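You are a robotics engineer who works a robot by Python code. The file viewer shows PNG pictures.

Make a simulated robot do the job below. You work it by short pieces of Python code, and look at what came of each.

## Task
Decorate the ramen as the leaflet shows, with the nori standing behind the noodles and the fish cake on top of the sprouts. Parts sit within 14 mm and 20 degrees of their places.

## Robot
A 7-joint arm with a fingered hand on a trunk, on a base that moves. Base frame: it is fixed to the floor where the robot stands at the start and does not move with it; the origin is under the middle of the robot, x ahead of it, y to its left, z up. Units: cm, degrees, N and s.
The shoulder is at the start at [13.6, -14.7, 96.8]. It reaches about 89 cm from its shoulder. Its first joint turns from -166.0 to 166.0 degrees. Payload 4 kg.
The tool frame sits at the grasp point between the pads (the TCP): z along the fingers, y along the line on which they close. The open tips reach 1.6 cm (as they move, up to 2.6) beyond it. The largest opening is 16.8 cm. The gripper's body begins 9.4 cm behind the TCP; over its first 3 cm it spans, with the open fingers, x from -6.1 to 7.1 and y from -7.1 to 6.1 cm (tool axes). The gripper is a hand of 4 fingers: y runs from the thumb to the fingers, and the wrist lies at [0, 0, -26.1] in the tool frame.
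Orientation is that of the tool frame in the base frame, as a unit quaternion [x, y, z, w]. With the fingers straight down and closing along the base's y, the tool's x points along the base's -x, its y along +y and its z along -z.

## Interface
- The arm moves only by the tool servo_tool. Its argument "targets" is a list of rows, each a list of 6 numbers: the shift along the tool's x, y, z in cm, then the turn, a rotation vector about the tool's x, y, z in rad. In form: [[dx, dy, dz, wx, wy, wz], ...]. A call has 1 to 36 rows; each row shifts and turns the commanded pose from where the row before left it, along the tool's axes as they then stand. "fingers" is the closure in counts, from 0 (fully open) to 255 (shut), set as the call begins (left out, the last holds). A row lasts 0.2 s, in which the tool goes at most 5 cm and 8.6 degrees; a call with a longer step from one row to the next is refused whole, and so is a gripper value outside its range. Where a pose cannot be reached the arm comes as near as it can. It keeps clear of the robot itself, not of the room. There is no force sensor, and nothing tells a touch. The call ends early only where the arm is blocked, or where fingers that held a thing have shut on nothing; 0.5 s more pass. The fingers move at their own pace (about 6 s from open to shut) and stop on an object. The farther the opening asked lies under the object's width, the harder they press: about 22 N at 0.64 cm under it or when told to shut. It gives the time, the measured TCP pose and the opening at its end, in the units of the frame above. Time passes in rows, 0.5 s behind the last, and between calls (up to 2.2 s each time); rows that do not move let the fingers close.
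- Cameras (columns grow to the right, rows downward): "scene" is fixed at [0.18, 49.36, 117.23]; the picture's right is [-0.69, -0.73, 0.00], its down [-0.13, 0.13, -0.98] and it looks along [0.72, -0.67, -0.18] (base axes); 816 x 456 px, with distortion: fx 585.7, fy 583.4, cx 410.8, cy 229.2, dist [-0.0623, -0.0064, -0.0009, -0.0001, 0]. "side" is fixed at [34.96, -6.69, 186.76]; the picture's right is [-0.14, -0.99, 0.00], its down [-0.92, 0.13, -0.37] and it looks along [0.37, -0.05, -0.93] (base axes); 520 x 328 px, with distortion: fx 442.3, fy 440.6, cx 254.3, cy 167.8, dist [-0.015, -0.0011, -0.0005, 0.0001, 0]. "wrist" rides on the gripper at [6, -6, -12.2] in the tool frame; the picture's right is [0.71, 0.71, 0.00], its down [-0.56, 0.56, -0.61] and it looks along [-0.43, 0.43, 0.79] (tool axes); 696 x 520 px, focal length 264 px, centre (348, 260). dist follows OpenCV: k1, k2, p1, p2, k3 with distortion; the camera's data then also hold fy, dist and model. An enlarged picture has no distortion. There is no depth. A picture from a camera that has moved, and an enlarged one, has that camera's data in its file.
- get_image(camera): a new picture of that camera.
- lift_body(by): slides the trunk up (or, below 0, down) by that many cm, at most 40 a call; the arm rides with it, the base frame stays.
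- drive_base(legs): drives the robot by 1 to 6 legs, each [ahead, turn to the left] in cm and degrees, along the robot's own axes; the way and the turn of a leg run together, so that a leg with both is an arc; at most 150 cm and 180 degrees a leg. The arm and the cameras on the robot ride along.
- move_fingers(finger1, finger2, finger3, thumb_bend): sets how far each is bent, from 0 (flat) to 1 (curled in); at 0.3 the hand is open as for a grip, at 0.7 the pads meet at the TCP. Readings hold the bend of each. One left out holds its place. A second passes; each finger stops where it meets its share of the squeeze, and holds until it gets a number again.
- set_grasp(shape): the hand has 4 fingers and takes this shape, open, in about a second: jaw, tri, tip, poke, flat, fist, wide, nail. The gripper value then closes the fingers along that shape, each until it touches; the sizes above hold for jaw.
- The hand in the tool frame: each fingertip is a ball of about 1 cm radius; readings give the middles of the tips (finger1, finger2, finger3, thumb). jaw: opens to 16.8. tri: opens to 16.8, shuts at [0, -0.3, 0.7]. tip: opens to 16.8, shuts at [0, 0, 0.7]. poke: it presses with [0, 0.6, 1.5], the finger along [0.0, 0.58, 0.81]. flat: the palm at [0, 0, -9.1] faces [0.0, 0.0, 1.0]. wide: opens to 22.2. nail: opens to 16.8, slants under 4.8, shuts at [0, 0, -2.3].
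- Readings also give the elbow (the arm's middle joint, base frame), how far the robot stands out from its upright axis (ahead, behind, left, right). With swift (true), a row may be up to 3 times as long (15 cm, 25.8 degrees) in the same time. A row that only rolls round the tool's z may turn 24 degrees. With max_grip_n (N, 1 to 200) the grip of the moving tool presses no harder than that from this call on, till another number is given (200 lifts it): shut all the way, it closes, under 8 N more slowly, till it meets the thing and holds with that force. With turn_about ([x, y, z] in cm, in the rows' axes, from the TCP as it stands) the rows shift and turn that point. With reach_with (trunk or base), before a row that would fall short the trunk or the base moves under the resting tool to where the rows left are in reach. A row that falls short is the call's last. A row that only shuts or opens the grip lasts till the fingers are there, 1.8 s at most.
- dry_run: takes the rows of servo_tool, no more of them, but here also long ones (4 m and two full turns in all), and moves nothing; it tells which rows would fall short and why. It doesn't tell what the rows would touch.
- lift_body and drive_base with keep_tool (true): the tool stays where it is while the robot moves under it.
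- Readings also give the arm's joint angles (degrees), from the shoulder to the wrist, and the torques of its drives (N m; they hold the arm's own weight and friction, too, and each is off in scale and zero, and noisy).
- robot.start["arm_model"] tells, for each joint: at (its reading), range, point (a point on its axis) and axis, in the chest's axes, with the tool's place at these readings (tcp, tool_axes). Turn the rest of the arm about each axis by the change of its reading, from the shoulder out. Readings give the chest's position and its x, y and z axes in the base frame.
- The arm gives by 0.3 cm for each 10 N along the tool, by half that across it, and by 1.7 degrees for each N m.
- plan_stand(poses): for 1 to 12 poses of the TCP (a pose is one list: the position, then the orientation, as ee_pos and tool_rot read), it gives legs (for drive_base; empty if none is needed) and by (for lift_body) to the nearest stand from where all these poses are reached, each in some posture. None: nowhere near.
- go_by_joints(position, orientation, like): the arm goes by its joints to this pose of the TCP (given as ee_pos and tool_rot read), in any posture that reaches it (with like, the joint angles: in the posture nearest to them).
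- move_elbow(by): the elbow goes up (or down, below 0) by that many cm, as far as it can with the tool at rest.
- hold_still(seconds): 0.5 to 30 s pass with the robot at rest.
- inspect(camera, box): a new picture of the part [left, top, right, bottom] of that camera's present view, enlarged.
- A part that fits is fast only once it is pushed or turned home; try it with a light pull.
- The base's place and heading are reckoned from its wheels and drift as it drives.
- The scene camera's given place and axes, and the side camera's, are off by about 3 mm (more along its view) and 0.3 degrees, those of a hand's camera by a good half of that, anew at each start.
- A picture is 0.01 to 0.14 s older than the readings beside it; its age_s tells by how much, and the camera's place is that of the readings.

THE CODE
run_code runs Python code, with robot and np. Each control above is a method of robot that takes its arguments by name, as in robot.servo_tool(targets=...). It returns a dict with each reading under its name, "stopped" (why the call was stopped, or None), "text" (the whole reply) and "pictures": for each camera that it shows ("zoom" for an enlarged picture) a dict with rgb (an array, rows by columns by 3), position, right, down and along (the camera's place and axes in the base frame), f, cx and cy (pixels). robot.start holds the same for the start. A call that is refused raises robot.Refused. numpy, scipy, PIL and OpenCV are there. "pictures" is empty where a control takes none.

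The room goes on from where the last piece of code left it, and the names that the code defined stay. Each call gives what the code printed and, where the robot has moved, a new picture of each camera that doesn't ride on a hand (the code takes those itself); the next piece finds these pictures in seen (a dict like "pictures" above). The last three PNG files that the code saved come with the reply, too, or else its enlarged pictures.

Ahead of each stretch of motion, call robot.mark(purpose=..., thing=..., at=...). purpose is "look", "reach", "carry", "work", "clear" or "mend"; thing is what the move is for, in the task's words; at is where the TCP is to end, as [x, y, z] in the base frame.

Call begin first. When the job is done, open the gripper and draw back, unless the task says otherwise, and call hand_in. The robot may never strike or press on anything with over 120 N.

Request:
begin()

```text
The code runs in /workdir/runs/start0.
time_s: 0.0
ee_pos: [36.76, -33.52, 108.68]
tool_rot: [0.0, 1.0, 0.0, 0.001]
finger_gap: 16.79
shape: jaw
bend: [0.3, 0.3, 0.3, 0.3]
fingertips: [[9.29, -0.02, 0.7], [-0.03, 9.29, 0.72], [-9.29, -0.03, 0.74], [0.02, -9.31, 0.65]]
joint angles: [62.6, -18.5, -4.4, 94.3, -20.5, 90.1, -113.5]
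joint torques: [-0.56, -0.18, -7.42, -7.06, 0.04, 0.07, -0.05]
elbow: [14.71, -15.84, 131.25]
trunk travel left (down, up): [-53.1, 5.9]
robot x, y, heading: [0.14, 0.04, -0.2]
stands out: [47.3, 25.5, 26.7, 44.1]
chest position: [0.01, -0.07, 104.73]
chest axes: [[1.0, 0.0, 0.0], [0.0, 1.0, 0.0001], [0.0, -0.0001, 1.0]]
at 0 s; pictures: scene, side
```

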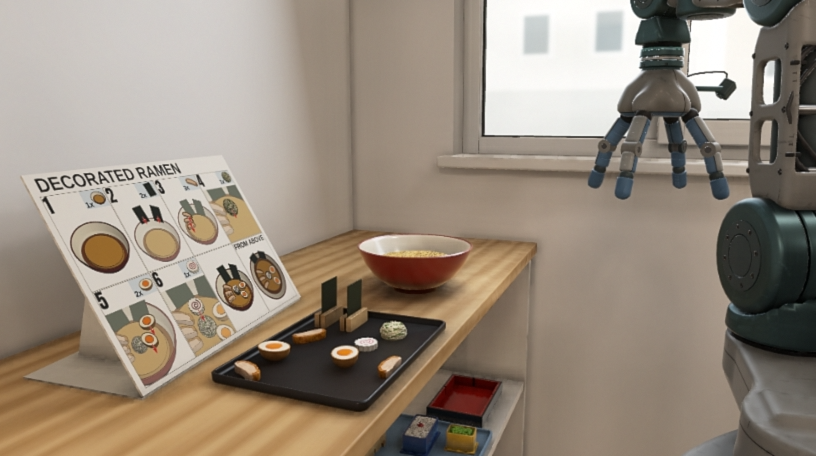

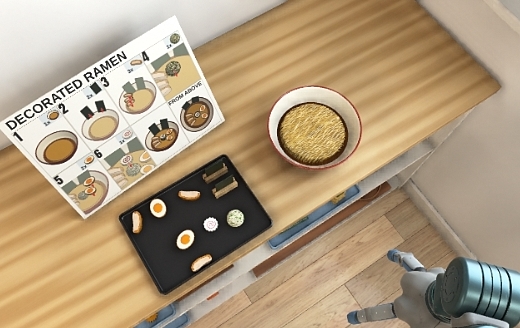

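```python
print(robot.start.keys())
print(robot.start['arm_model'])
r=robot.inspect(camera='scene',box=[10,145,310,405])
print(r['text']); z=r['pictures']['zoom']; print({k:(v if k!='rgb' else v.shape) for k,v in z.items()})
r=robot.inspect(camera='side',box=[0,10,235,225])
```

```text
dict_keys(['stopped', 'text', 'time_s', 'ee_pos', 'tool_rot', 'finger_gap', 'shape', 'bend', 'fingertips', 'joint angles', 'joint torques', 'elbow', 'trunk travel left (down, up)', 'robot x, y, heading', 'stands out', 'chest position', 'chest axes', 'pictures', 'arm_model'])
{'at': [62.62, -18.54, -4.42, 94.32, -20.51, 90.1, -113.55], 'range': [[-164.0, 164.0], [-135.0, 135.0], [-84.0, 118.0], [2.0, 147.0], [-84.0, 84.0], [-115.0, 115.0], [-172.0, 172.0]], 'point': [[6.0, 0.01, -15.97], [13.63, -14.73, -7.97], [13.63, -14.73, 0.01], [14.76, -15.82, 26.43], [29.95, -30.53, 30.07], [36.81, -33.52, 30.08], [36.81, -33.53, 23.08]], 'axis': [[0.0, -0.0001, -1.0], [0.0, -0.0001, -1.0], [0.6957, 0.7184, 0.0], [0.6957, 0.7184, 0.0], [0.0014, -0.0014, -1.0], [0.3999, 0.9166, -0.0007], [-0.0003, -0.0007, -1.0]], 'slides': [False, False, False, False, False, False, False], 'tcp': [36.8, -33.54, 4.01], 'tool_axes': [[-1.0, 0.0004, 0.0003], [0.0004, 1.0, -0.0007], [-0.0003, -0.0007, -1.0]]}
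1.67 times; it has an f, cx and cy of its own
{'position': array([  0.18,  49.36, 117.23]), 'right': array([-0.6854, -0.7282,  0.    ]), 'down': array([-0.1341,  0.1262, -0.9829]), 'along': array([ 0.7158, -0.6736, -0.1842]), 'f': 976.4, 'cx': 730.2, 'cy': 145.2, 'age_s': 0.051, 'rgb': (453, 816, 3)}
at 0 s; pictures: 002_zoom.png, 003_zoom.png
```

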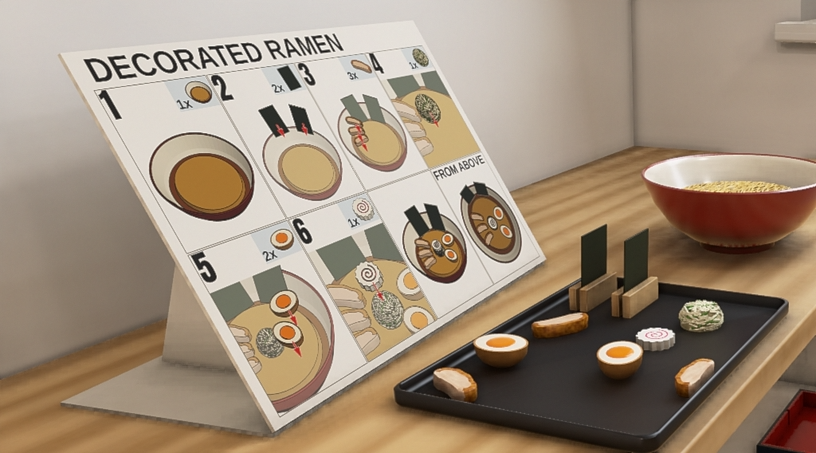

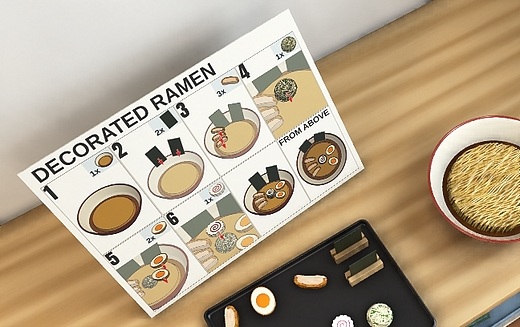

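```python
from PIL import Image
import cv2
def zoom(cam,box,name=None,s=1):
    r=robot.inspect(camera=cam,box=box); z=r['pictures']['zoom']
    if name:
        im=Image.fromarray(z['rgb'])
        if s!=1: im=im.resize((int(im.width*s),int(im.height*s)),Image.LANCZOS)
        im.save(name)
    return z
za=zoom('side',[160,85,235,140],'a.png',2)
zb=zoom('scene',[205,230,305,310],'b.png',1.5)
zc=zoom('side',[130,110,200,165],'c.png',2)
print(za['f'],zb['f'])
```

```text
2619.1 3268.0
at 0 s; pictures: a.png, b.png, c.png
```

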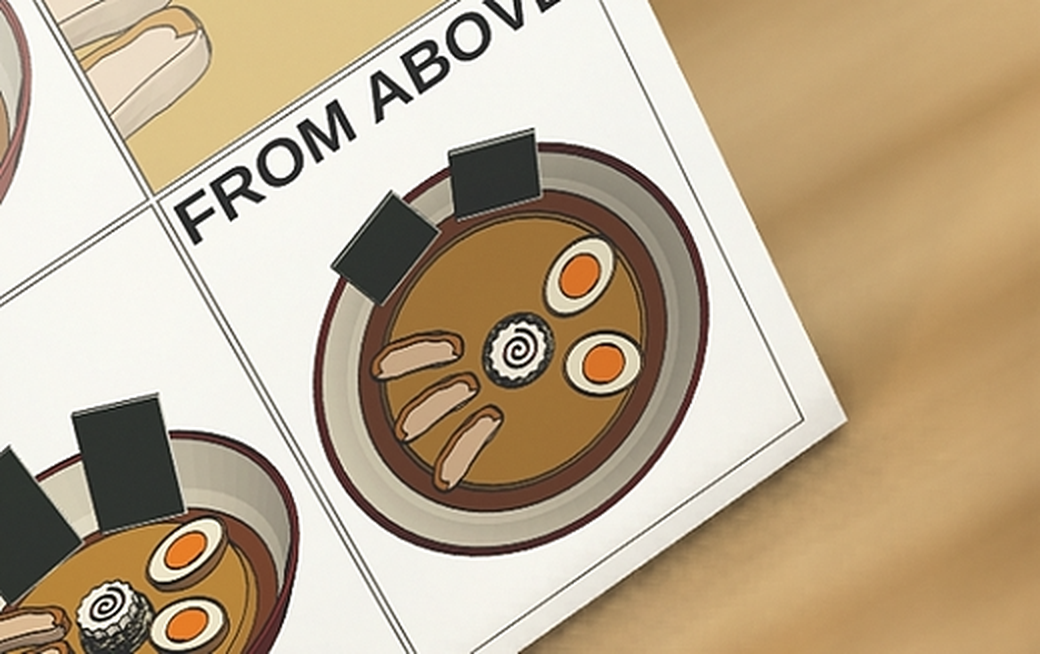

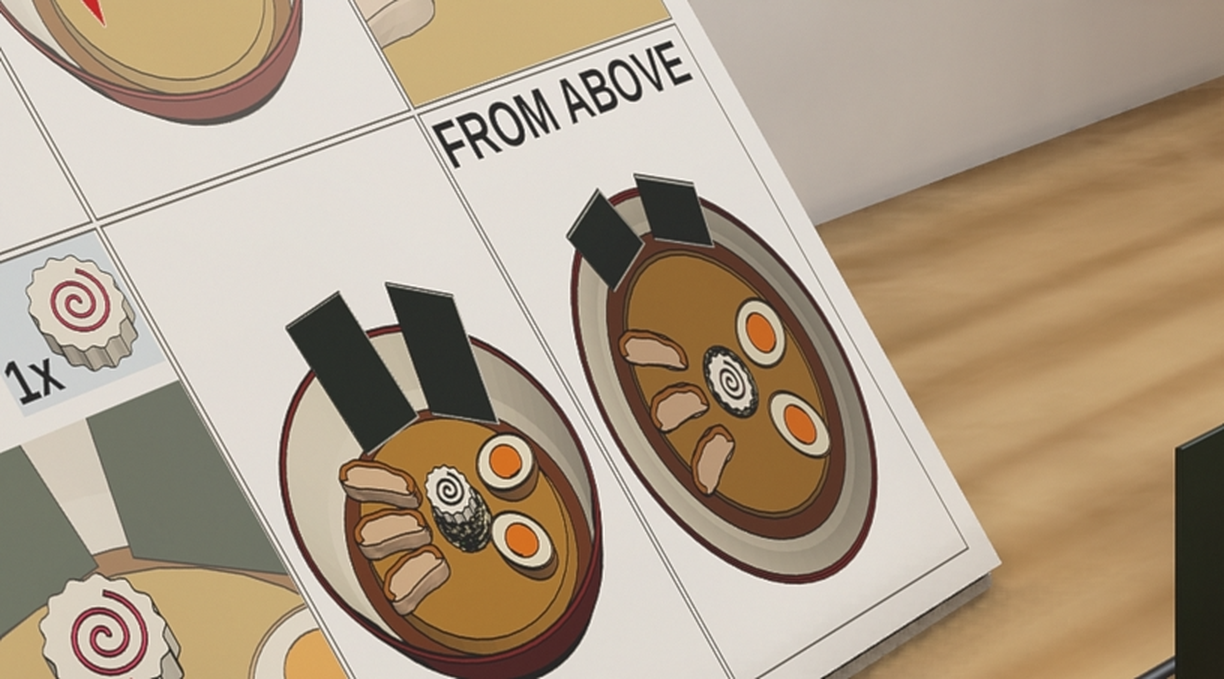

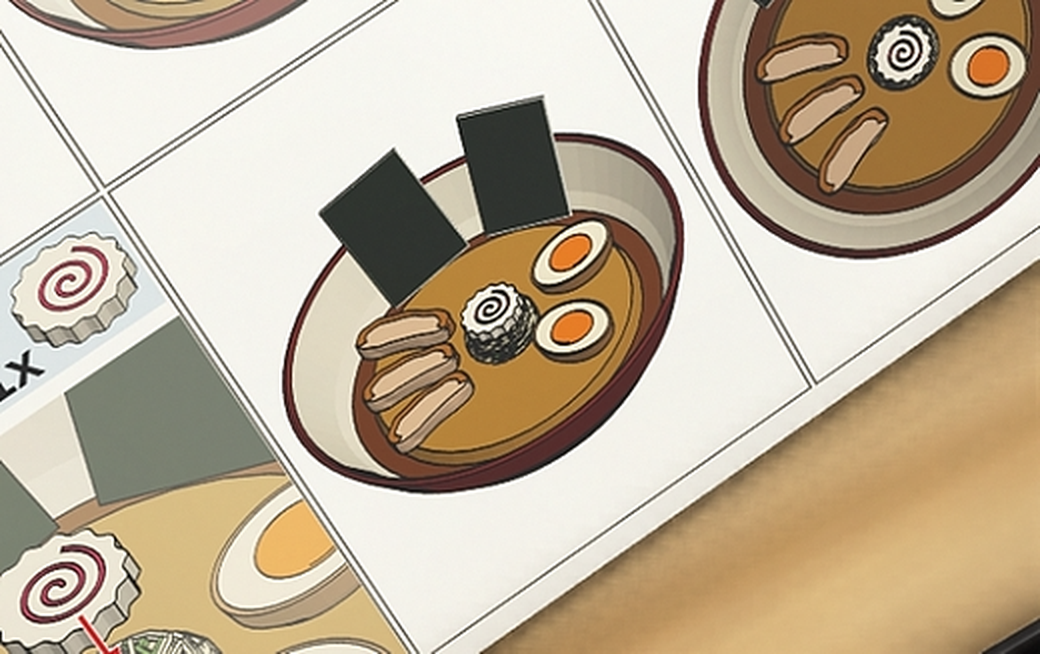

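```python
z1=zoom('side',[60,70,150,150],'a.png',2)
z2=zoom('scene',[95,165,240,270],'b.png',1.5)
z3=zoom('scene',[85,250,245,390],'c.png',1.5)
```

```text
at 0 s; pictures: a.png, b.png, c.png
```

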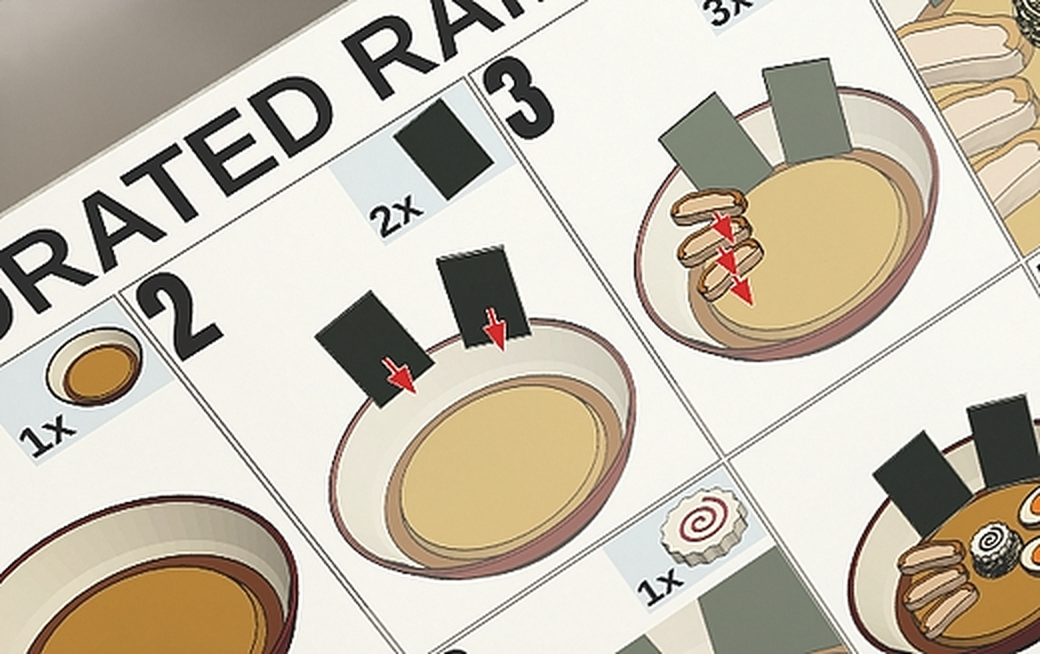

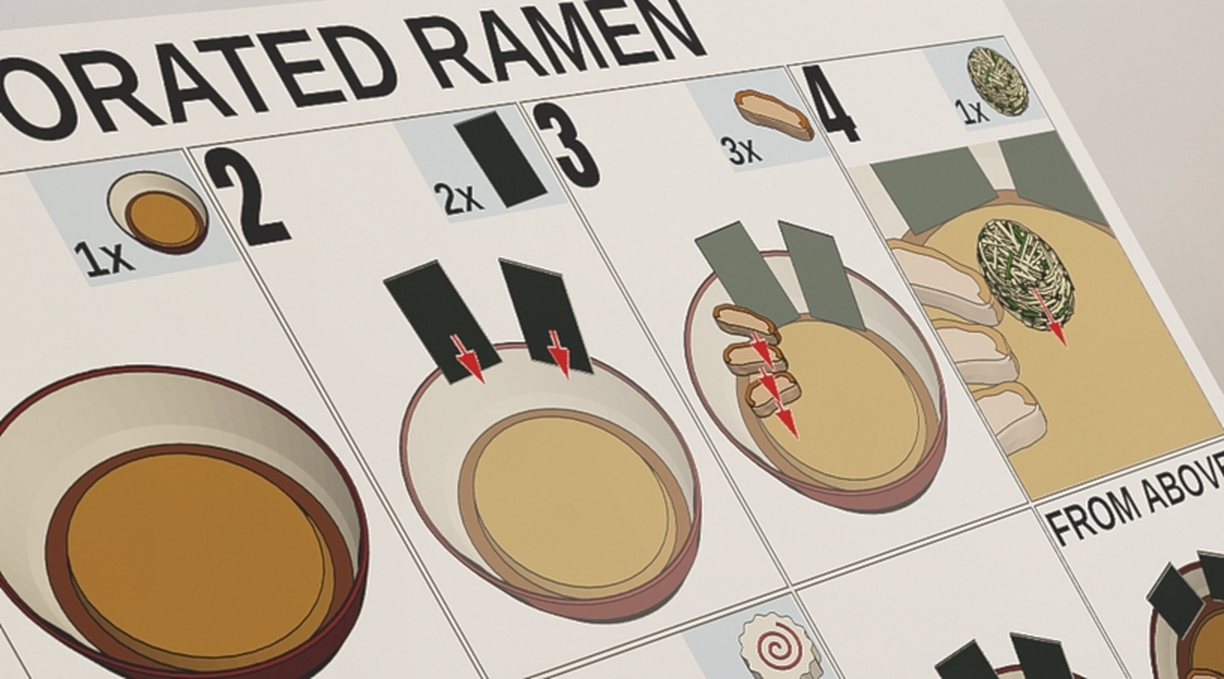

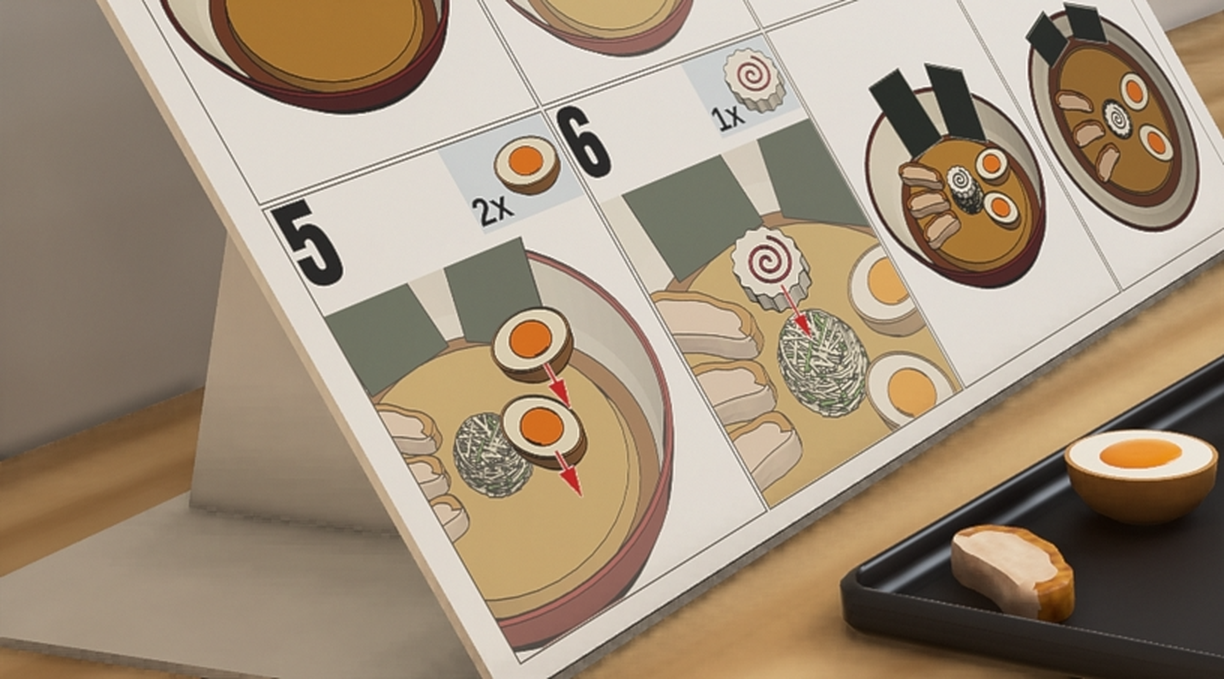

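```python
zt1=zoom('side',[115,150,275,295],'a.png',2)
zt2=zoom('scene',[205,270,450,410],'b.png',1.5)
zb2=zoom('scene',[345,220,485,300],'c.png',1.5)
```

```text
at 0 s; pictures: a.png, b.png, c.png
```

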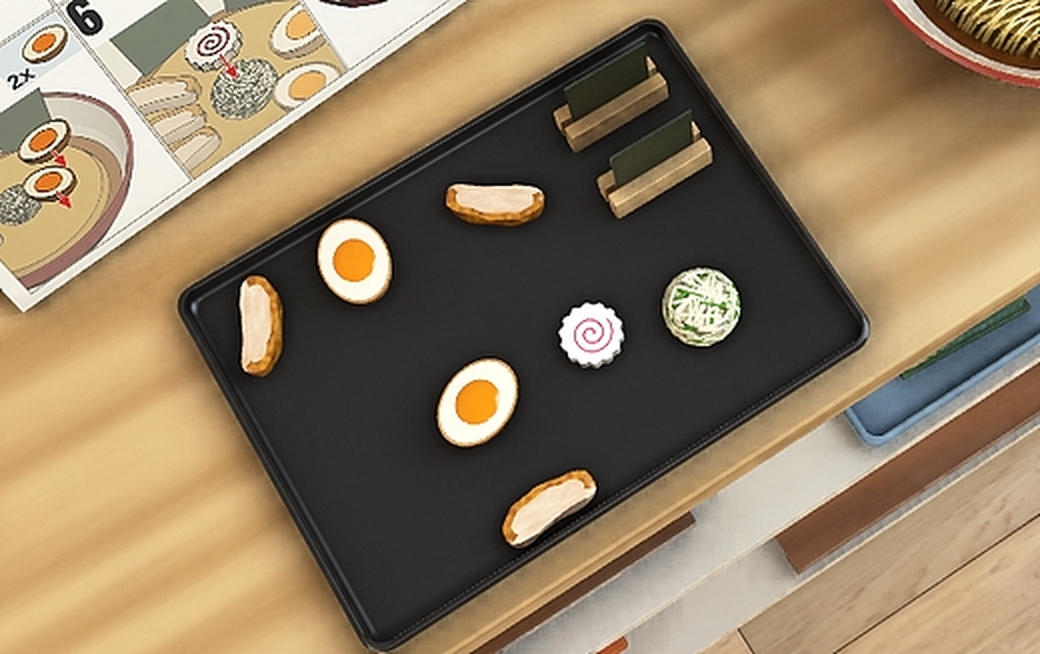

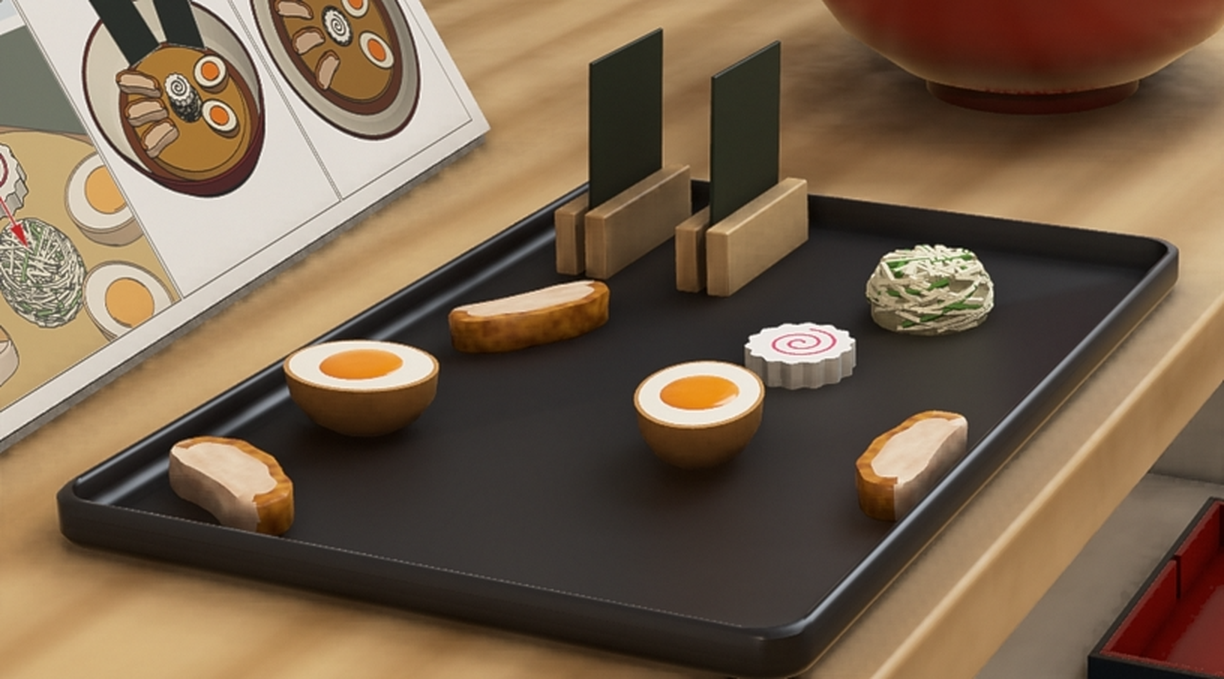

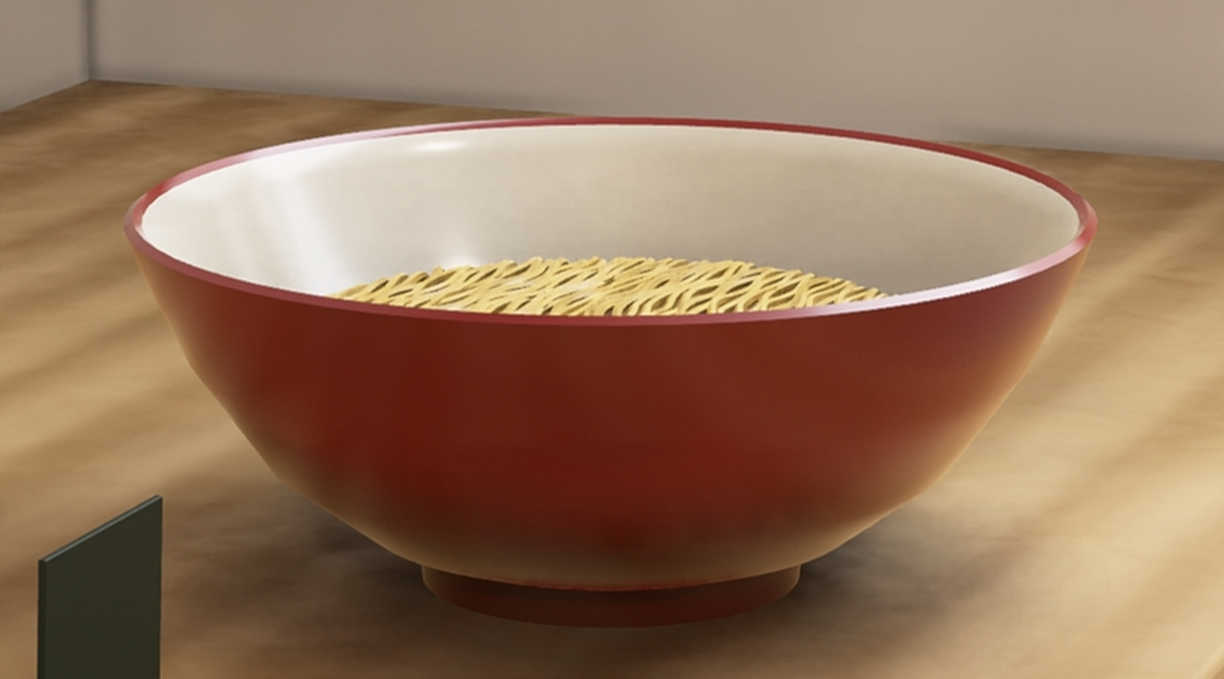

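```python
zb1=zoom('side',[255,75,375,180],'a.png',2)
zn1=zoom('side',[185,150,255,205],'b.png',2)
zn2=zoom('scene',[290,268,400,340],'c.png',1.5)
for z in (zb1,zn1,zn2,zb2,zt1,zt2): print({k:(v if k!='rgb' else v.shape) for k,v in z.items()})
```

```text
{'position': array([ 34.96,  -6.69, 186.76]), 'right': array([-0.1418, -0.9899,  0.    ]), 'down': array([-0.9182,  0.1315, -0.3737]), 'along': array([ 0.3699, -0.053 , -0.9275]), 'f': 1371.8, 'cx': 71.4, 'cy': 289.2, 'age_s': 0.04, 'rgb': (327, 520, 3)}
{'position': array([ 34.96,  -6.69, 186.76]), 'right': array([-0.1418, -0.9899,  0.    ]), 'down': array([-0.9182,  0.1315, -0.3737]), 'along': array([ 0.3699, -0.053 , -0.9275]), 'f': 2619.1, 'cx': 463.2, 'cy': 105.9, 'age_s': 0.04, 'rgb': (327, 520, 3)}
{'position': array([  0.18,  49.36, 117.23]), 'right': array([-0.6854, -0.7282,  0.    ]), 'down': array([-0.1341,  0.1262, -0.9829]), 'along': array([ 0.7158, -0.6736, -0.1842]), 'f': 3636.2, 'cx': 818.3, 'cy': -241.8, 'age_s': 0.051, 'rgb': (453, 816, 3)}
{'position': array([  0.18,  49.36, 117.23]), 'right': array([-0.6854, -0.7282,  0.    ]), 'down': array([-0.1341,  0.1262, -0.9829]), 'along': array([ 0.7158, -0.6736, -0.1842]), 'f': 3292.3, 'cx': 384.1, 'cy': 51.9, 'age_s': 0.051, 'rgb': (453, 816, 3)}
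{'position': array([ 34.96,  -6.69, 186.76]), 'right': array([-0.1418, -0.9899,  0.    ]), 'down': array([-0.9182,  0.1315, -0.3737]), 'along': array([ 0.3699, -0.053 , -0.9275]), 'f': 991.5, 'cx': 393.4, 'cy': 40.0, 'age_s': 0.04, 'rgb': (327, 520, 3)}
{'position': array([  0.18,  49.36, 117.23]), 'right': array([-0.6854, -0.7282,  0.    ]), 'down': array([-0.1341,  0.1262, -0.9829]), 'along': array([ 0.7158, -0.6736, -0.1842]), 'f': 1848.4, 'cx': 675.2, 'cy': -129.4, 'age_s': 0.051, 'rgb': (453, 816, 3)}
at 0 s; pictures: a.png, b.png, c.png
```

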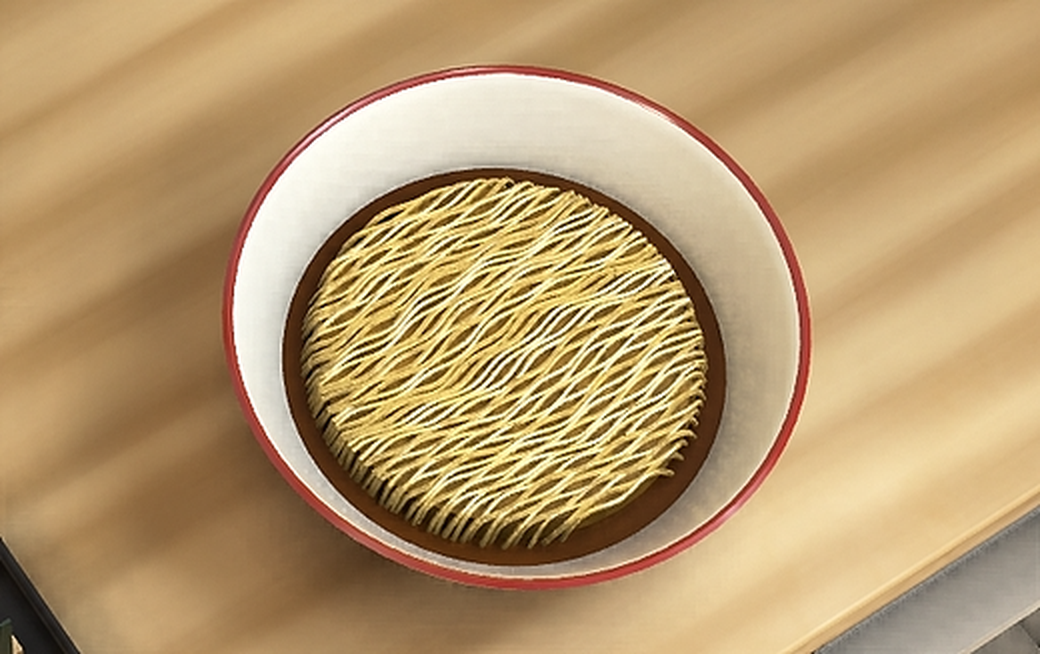

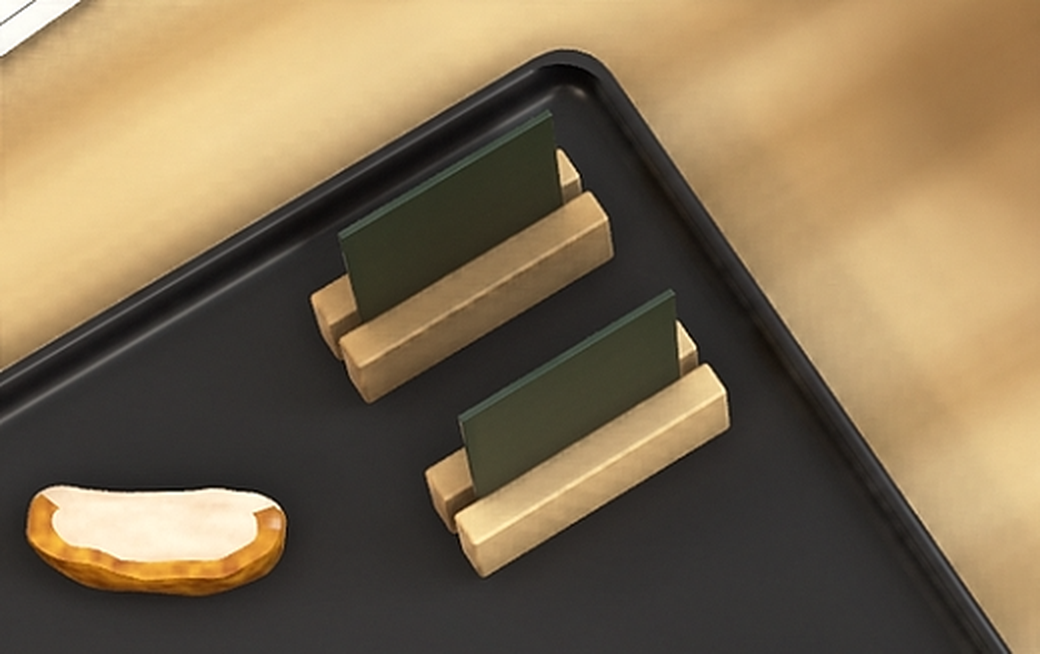

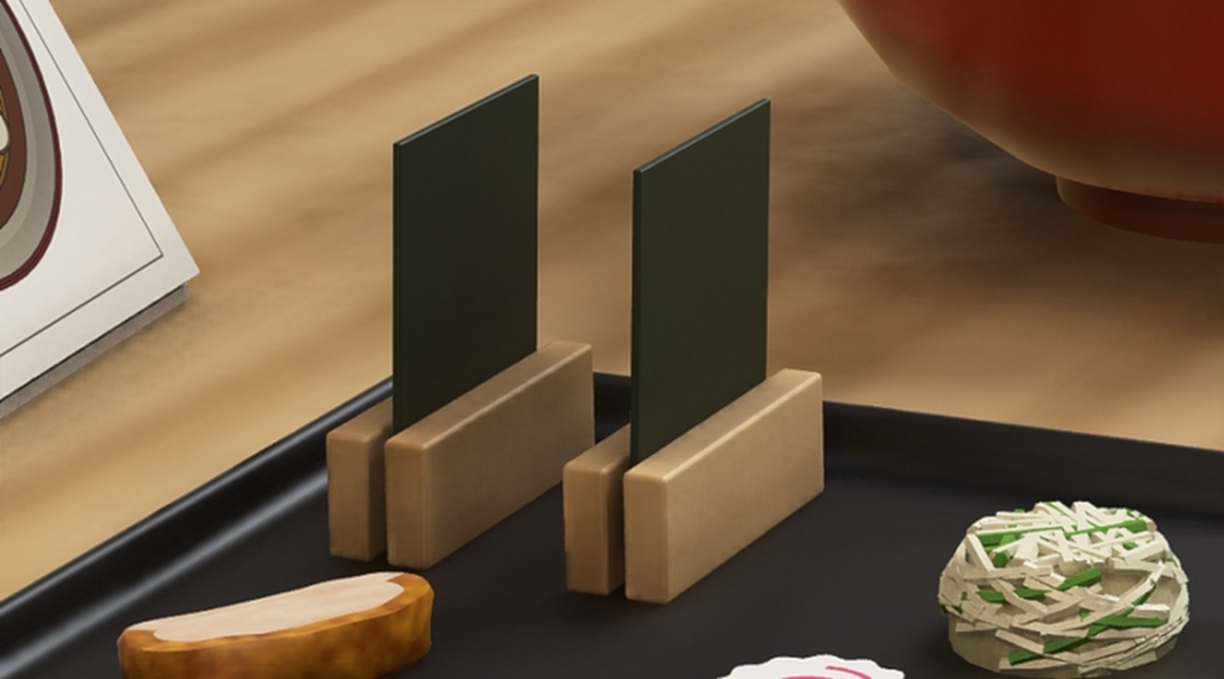

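```python
np.set_printoptions(precision=2,suppress=True)
def ray(z,u,v,s=1):
    u=(u+0.5)/s-0.5; v=(v+0.5)/s-0.5
    d=np.array(z['along'])+np.array(z['right'])*(u-z['cx'])/z['f']+np.array(z['down'])*(v-z['cy'])/z['f']
    return np.array(z['position'],float),d/np.linalg.norm(d)
def proj(z,P,s=1):
    P=np.atleast_2d(P)-z['position']
    w=P@z['along']; u=P@z['right']/w*z['f']+z['cx']; v=P@z['down']/w*z['f']+z['cy']
    return (np.c_[u,v]+0.5)*s-0.5
def tri(*rays):
    A=np.zeros((3,3));b=np.zeros(3)
    for o,d in rays:
        M=np.eye(3)-np.outer(d,d);A+=M;b+=M@o
    p=np.linalg.solve(A,b)
    return p,[round(float(np.linalg.norm(np.cross(p-o,d))),2) for o,d in rays]
def onz(r,h):
    o,d=r; return o+d*(h-o[2])/d[2]
pts={'n1L':((341,234),(397,143)),'n1R':((550,113),(535,75)),'n2L':((461,417),(637,170)),'n2R':((672,291),(767,99)),
'h2 front bottom L':((484,577),(668,603)),'h2 front bottom R':((730,428),(823,489)),'h1 fbL':((369,403),(426,569)),'h2 top R':((725,394),(821,373)),'h2 top L':((473,545),(667,478))}
for k,(a,b) in pts.items(): print(k,*tri(ray(zn1,*a,2),ray(zn2,*b,1.5)))
pts={'egg1':((354,260),(361,363)),'egg2':((477,402),(699,392)),'fish':((591,333),(800,342)),'sprout':((702,303),(930,256)),'pork1':((496,200),(528,298)),'pork2':((256,322),(225,465)),'pork3':((551,507),(912,447))}
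for k,(a,b) in pts.items(): print(k,*tri(ray(zt1,*a,2),ray(zt2,*b,1.5)))
# bowl rim fit
from scipy.optimize import least_squares
rs=[(222,320),(500,65),(813,340),(530,590),(300,143),(720,140),(737,508),(308,507)]
rc=[(124,225),(1099,222),(610,117)]
img=zb1['rgb'].astype(float)
red=(img[...,0]-img[...,1]>70)&(img[...,1]<110)&(img[...,2]>img[...,1]-15)
Image.fromarray((red*255).astype('uint8')).save('a.png')
vv,uu=np.nonzero(red)
for h in (88,89,90,91,92):
    P=np.array([onz(ray(zb1,u,v),h) for u,v in zip(uu,vv)])
    s=least_squares(lambda c:np.hypot(P[:,0]-c[0],P[:,1]-c[1])-c[2],[85,-28,10],loss='soft_l1',f_scale=0.2)
    c=s.x; t=np.linspace(0,2*np.pi,360)
    q=proj(zb2,np.c_[c[0]+c[2]*np.cos(t),c[1]+c[2]*np.sin(t),0*t+h],1.5)
    print(h,c,q.min(0),q.max(0))
```

```text
n1L [73.81 -0.8  92.17] [0.06, 0.06]
n1R [75.8  -5.1  92.14] [0.04, 0.04]
n2L [69.72 -2.7  92.18] [0.06, 0.06]
n2R [71.72 -7.02 92.16] [0.05, 0.05]
h2 front bottom L [68.84 -2.48 85.01] [0.07, 0.07]
h2 front bottom R [71.34 -7.83 85.03] [0.04, 0.04]
h1 fbL [72.94 -0.54 84.98] [0.05, 0.05]
h2 top R [71.31 -7.81 87.16] [0.04, 0.04]
h2 top L [68.79 -2.45 87.2 ] [0.09, 0.09]
egg1 [67.92 11.44 86.87] [0.09, 0.09]
egg2 [59.48  5.7  86.9 ] [0.08, 0.08]
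fish [62.53 -0.36 85.86] [0.08, 0.08]
sprout [63.07 -6.23 86.97] [0.02, 0.02]
pork1 [70.5   3.96 86.16] [0.03, 0.03]
pork2 [65.56 16.89 86.16] [0.02, 0.02]
pork3 [53.87  2.62 86.11] [0.0, 0.0]
88 [ 83.47 -28.82  11.64] [ 79.12 290.5 ] [1060.57  535.48]
89 [ 82.98 -28.59  11.52] [ 88.61 258.46] [1065.78  495.39]
90 [ 82.48 -28.37  11.4 ] [ 98.21 226.01] [1071.06  454.87]
91 [ 81.99 -28.15  11.28] [107.93 193.15] [1076.4   413.91]
92 [ 81.5  -27.92  11.16] [117.76 159.87] [1081.81  372.5 ]
at 0 s; pictures: a.png
```

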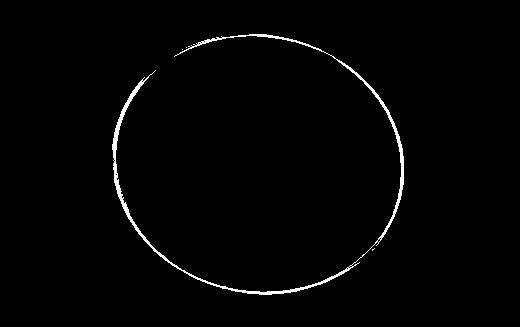

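```python
def fitc(z,pix,h,s=1):
    P=np.array([onz(ray(z,u,v,s),h) for u,v in pix])
    so=least_squares(lambda c:np.hypot(P[:,0]-c[0],P[:,1]-c[1])-c[2],[P[:,0].mean(),P[:,1].mean(),10],loss='soft_l1',f_scale=0.2)
    return so.x
def circ(c,h,n=360):
    t=np.linspace(0,2*np.pi,n); return np.c_[c[0]+c[2]*np.cos(t),c[1]+c[2]*np.sin(t),0*t+h]
for h in (93,93.2,93.4):
    c=fitc(zb1,list(zip(uu,vv)),h); q=proj(zb2,circ(c,h),1.5); print('rim',h,c,q.min(0),q.max(0))
broth=[(283,360),(500,168),(726,380),(520,565),(340,226),(655,223),(665,508),(343,498)]
for h in (87,88,88.5,89,89.5,90): print('broth',h,fitc(zb1,broth,h,2))
nood=[(303,350),(500,178),(706,360),(355,234),(640,232),(655,478),(510,526),(350,462)]
for h in (89,90,90.5,91,91.5):
    c=fitc(zb1,nood,h,2); q=proj(zb2,circ(c,h),1.5); print('nood',h,c,q.min(0),q.max(0))
# foot
for h in (84.4,84.6,84.8):
    q=proj(zb2,circ([80.9,-27.65,4.4],h),1.5); print(h,q.min(0),q.max(0))
zl1=zoom('side',[0,10,235,225],'a.png',2)
zl2=zoom('scene',[10,145,310,405],'b.png',1.5)
zq=zoom('side',[280,90,350,135],'c.png',2)
```

```text
rim 93 [ 81.01 -27.7   11.05] [127.7  126.16] [1087.28  330.63]
rim 93.2 [ 80.91 -27.65  11.02] [129.71 119.36] [1088.39  322.2 ]
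rim 93.4 [ 80.81 -27.61  11.  ] [131.71 112.55] [1089.49  313.75]
broth 87 [ 82.14 -28.21   8.98]
broth 88 [ 81.67 -28.     8.89]
broth 88.5 [ 81.43 -27.89   8.84]
broth 89 [ 81.19 -27.78   8.8 ]
broth 89.5 [ 80.96 -27.67   8.75]
broth 90 [ 80.72 -27.57   8.71]
nood 89 [ 81.62 -27.87   7.88] [256.87 303.64] [931.87 468.97]
nood 90 [ 81.14 -27.65   7.8 ] [265.79 269.68] [937.78 429.36]
nood 90.5 [ 80.91 -27.54   7.76] [270.29 252.54] [940.75 409.39]
nood 91 [ 80.67 -27.44   7.72] [274.82 235.3 ] [943.75 389.31]
nood 91.5 [ 80.43 -27.33   7.67] [279.37 217.95] [946.76 369.12]
84.4 [420.65 527.2 ] [796.53 633.93]
84.6 [420.6  519.25] [796.61 625.4 ]
84.8 [420.55 511.29] [796.68 616.86]
at 0 s; pictures: a.png, b.png, c.png
```

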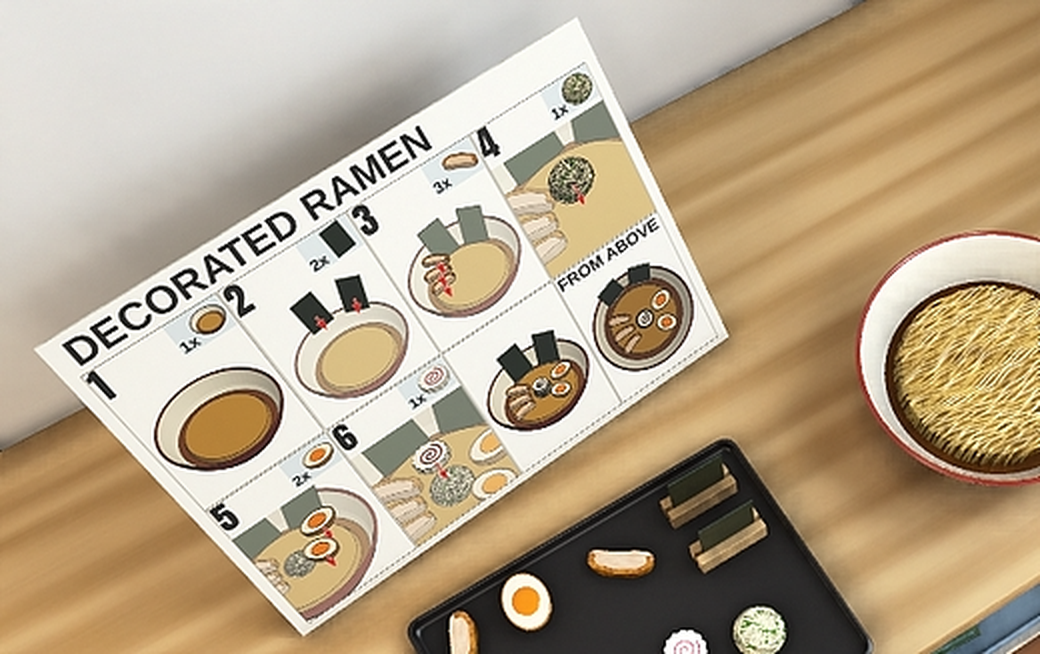

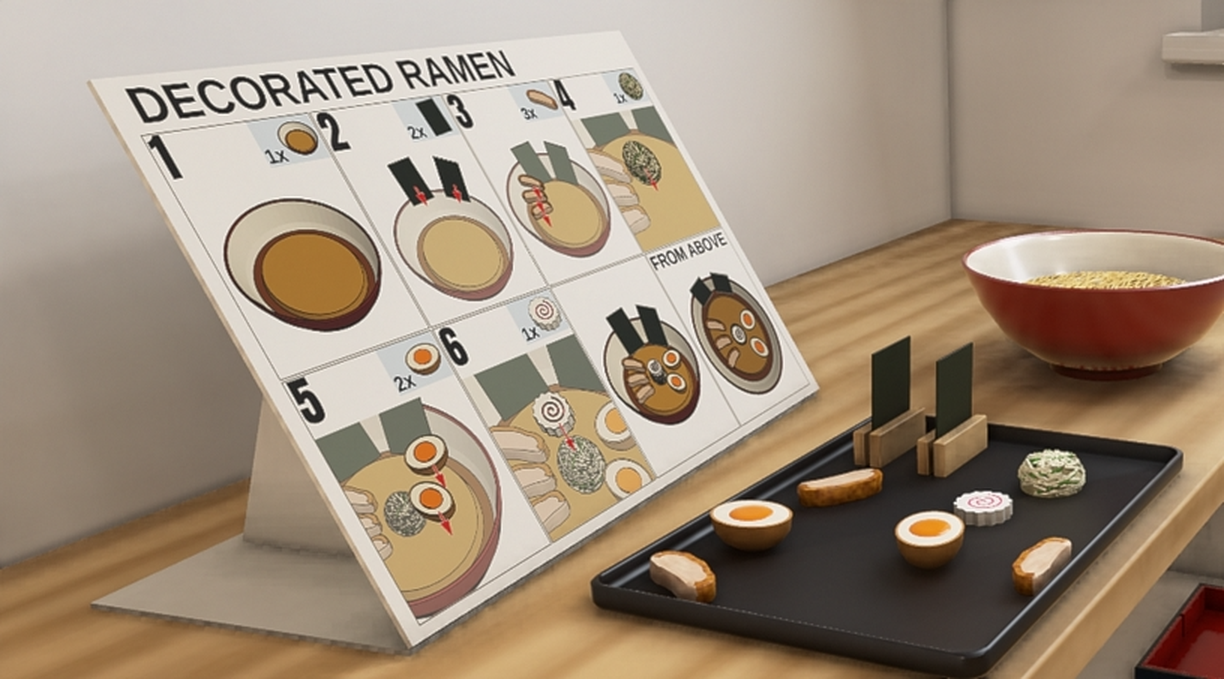

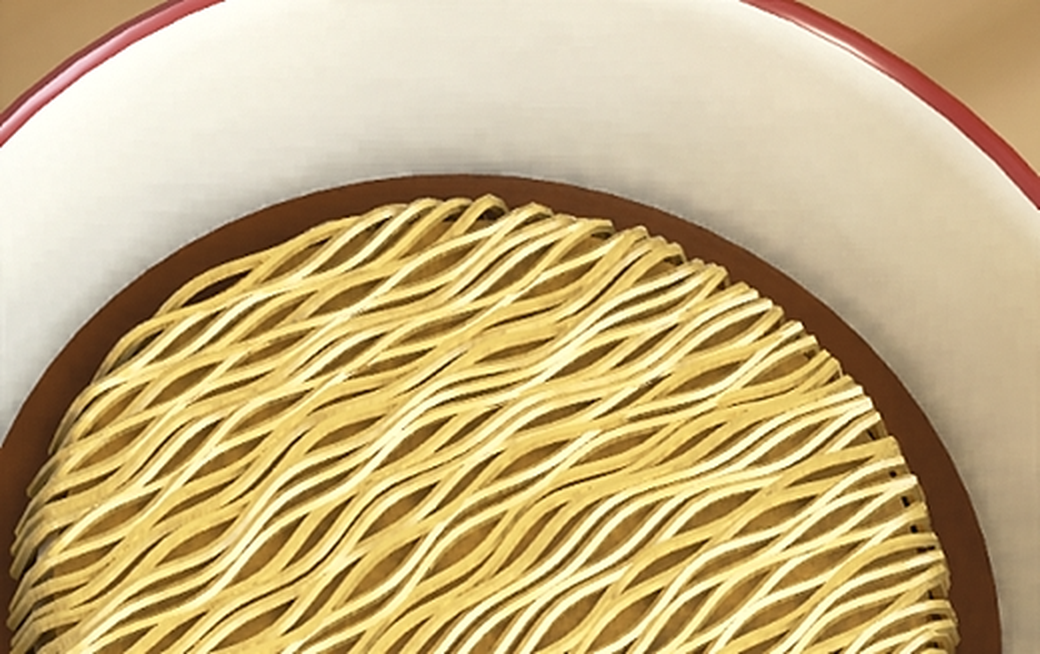

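```python
L={'TL':((36,347),(93,79)),'TR':((578,17),(620,30)),'BR':((729,338),(821,388)),'BL':((304,636),(412,646))}
LP={}
for k,(a,b) in L.items():
    p,e=tri(ray(zl1,*a,2),ray(zl2,*b,1.5)); LP[k]=p; print(k,p,e)
ex=(LP['TR']-LP['TL']+LP['BR']-LP['BL'])/2; ey=(LP['BL']-LP['TL']+LP['BR']-LP['TR'])/2
W,H=np.linalg.norm(ex),np.linalg.norm(ey); ex/=W; ey/=H; print(W,H,ex,ey,ex@ey,np.degrees(np.arctan2(ex[1],ex[0])))
def rect(z,x0,y0,x1,y1,ppc):
    xs=np.arange(x0,x1,1/ppc);ys=np.arange(y0,y1,1/ppc)
    X,Y=np.meshgrid(xs,ys)
    P=LP['TL']+X.reshape(-1,1)*ex+Y.reshape(-1,1)*ey
    q=proj(z,P).astype('float32')
    return cv2.remap(z['rgb'],q[:,0].reshape(X.shape),q[:,1].reshape(X.shape),cv2.INTER_CUBIC)
ra=rect(za,W*0.73,H*0.55,W,H,80); Image.fromarray(ra).save('a.png')
rb=rect(zb,W*0.73,H*0.55,W,H,80); Image.fromarray(rb).save('b.png')
rc=rect(zc,W*0.48,H*0.55,W*0.76,H,80); Image.fromarray(rc).save('c.png')
```

```text
TL [ 81.21  36.81 111.16] [0.13, 0.13]
TR [102.79   0.75 111.03] [0.07, 0.07]
BR [89.63 -6.93 85.08] [0.09, 0.09]
BL [68.17 29.18 85.12] [0.08, 0.08]
42.018516065802295 30.098246845128124 [ 0.51 -0.86 -0.  ] [-0.44 -0.25 -0.86] -0.002811045803645149 -59.19302026373947
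at 0 s; pictures: a.png, b.png, c.png
```

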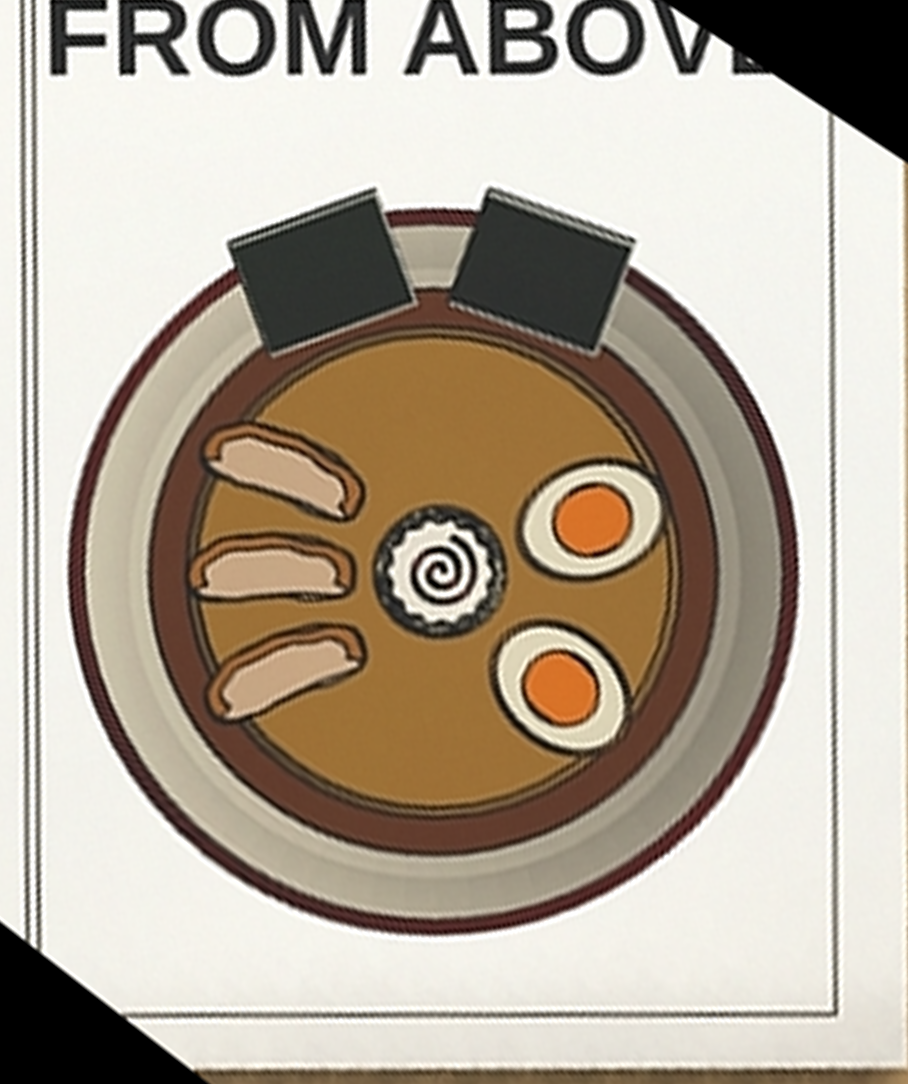

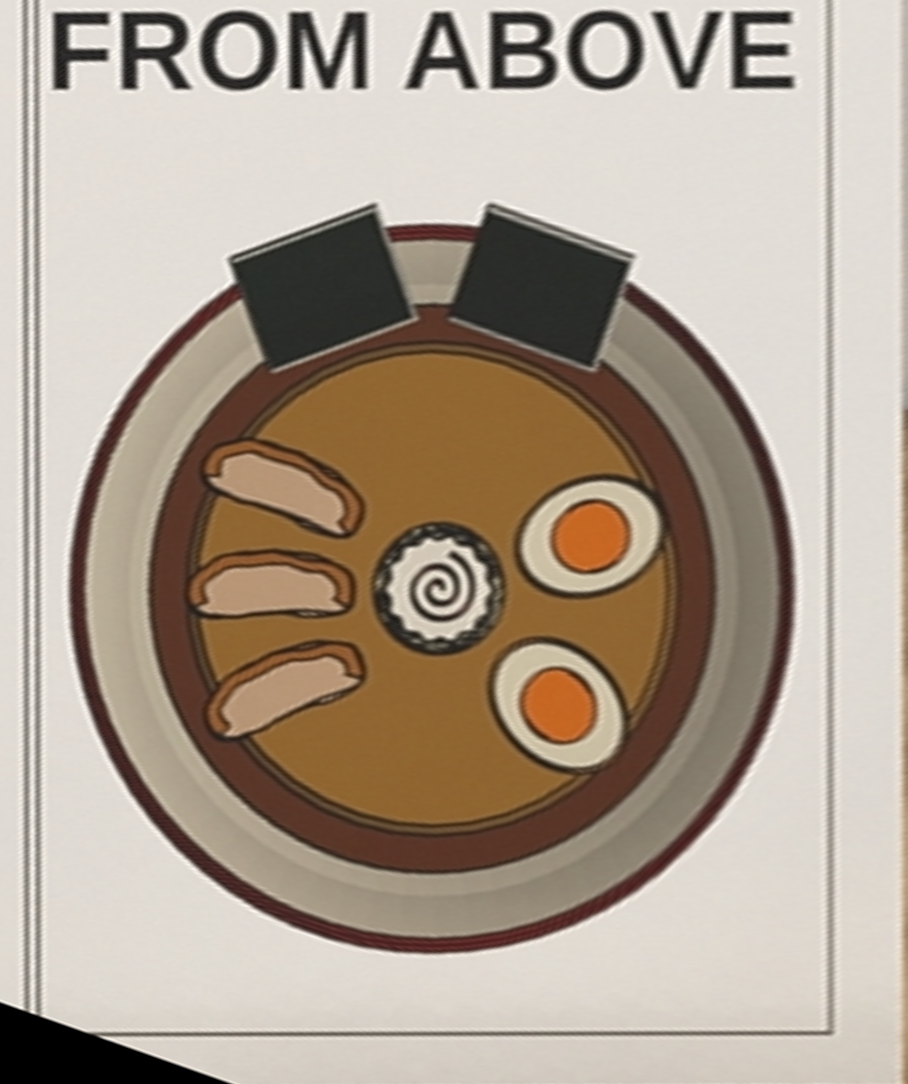

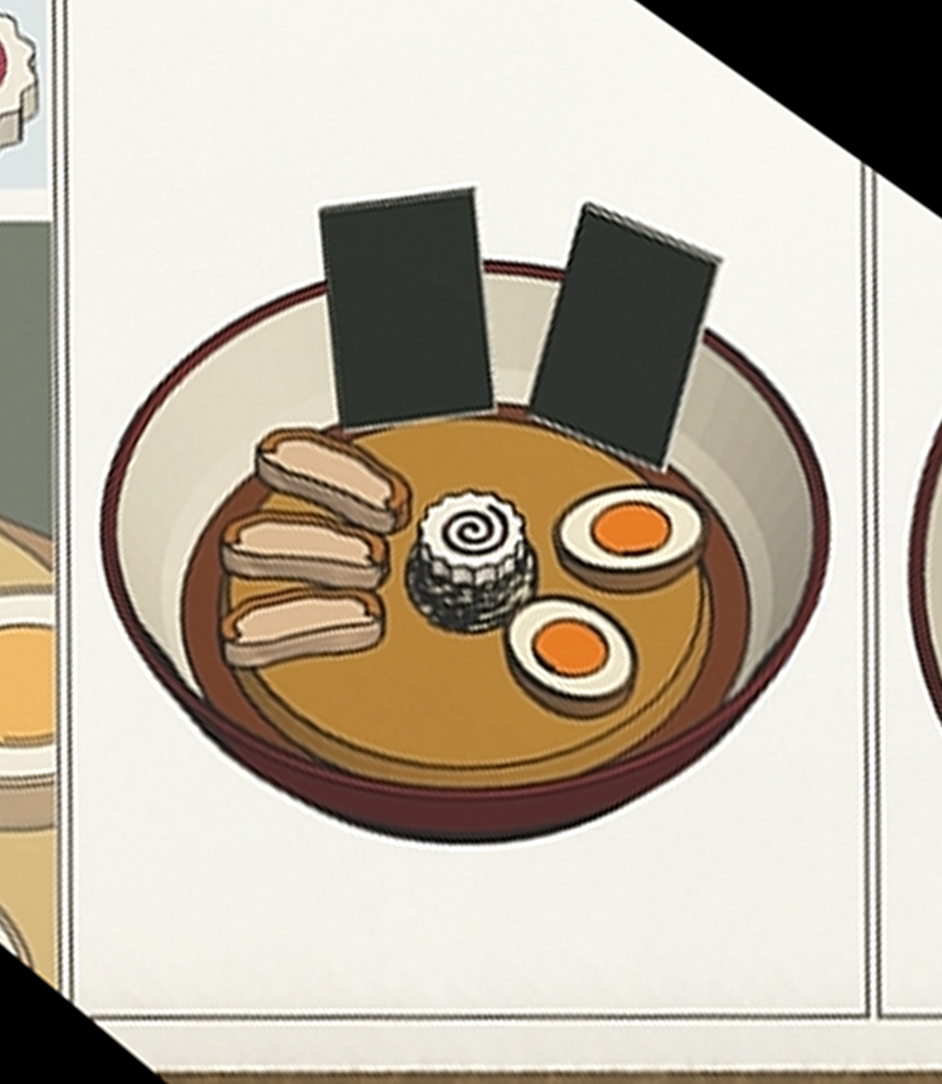

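```python
e1=onz(ray(zb1,790,645,2),84.6); e2=onz(ray(zb1,1035,492,2),84.6); print(e1,e2,np.degrees(np.arctan2(*(e2-e1)[[1,0]])))
zall=zoom('side',[0,0,520,328])
TH=np.radians(24.8)
B=np.array([np.cos(TH),np.sin(TH),0]); Rr=np.array([np.sin(TH),-np.cos(TH),0])
def top(z,c,h,half,ppc,hy=None):
    hy=hy or half
    xs=np.arange(-half,half,1/ppc); ys=np.arange(hy,-hy,-1/ppc)
    X,Y=np.meshgrid(xs,ys)
    P=np.array([c[0],c[1],h])+X.reshape(-1,1)*Rr+Y.reshape(-1,1)*B
    q=proj(z,P).astype('float32')
    return cv2.remap(z['rgb'],q[:,0].reshape(X.shape),q[:,1].reshape(X.shape),cv2.INTER_CUBIC)
BC=np.array([80.91,-27.65,0])
Image.fromarray(top(zall,[78,-10],84.6,70,8,45)).save('a.png')
tb=top(zb1,BC,90.4,12,40); Image.fromarray(tb).save('b.png')
Image.fromarray(top(zt1,[63,3],86.2,20,30,14)).save('c.png')
g=cv2.cvtColor(tb,cv2.COLOR_RGB2GRAY).astype(float)
gx=cv2.Sobel(g,cv2.CV_64F,1,0);gy=cv2.Sobel(g,cv2.CV_64F,0,1)
yy,xx=np.mgrid[:g.shape[0],:g.shape[1]]; m=np.hypot(xx-480,yy-480)<260
print(np.degrees(0.5*np.arctan2(2*(gx*gy)[m].sum(),(gy**2-gx**2)[m].sum())))
```

```text
[ 69.25 -37.58  84.6 ] [ 74.33 -48.96  84.6 ] -65.94849595463808
0.5111726478775847
at 0 s; pictures: a.png, b.png, c.png
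```

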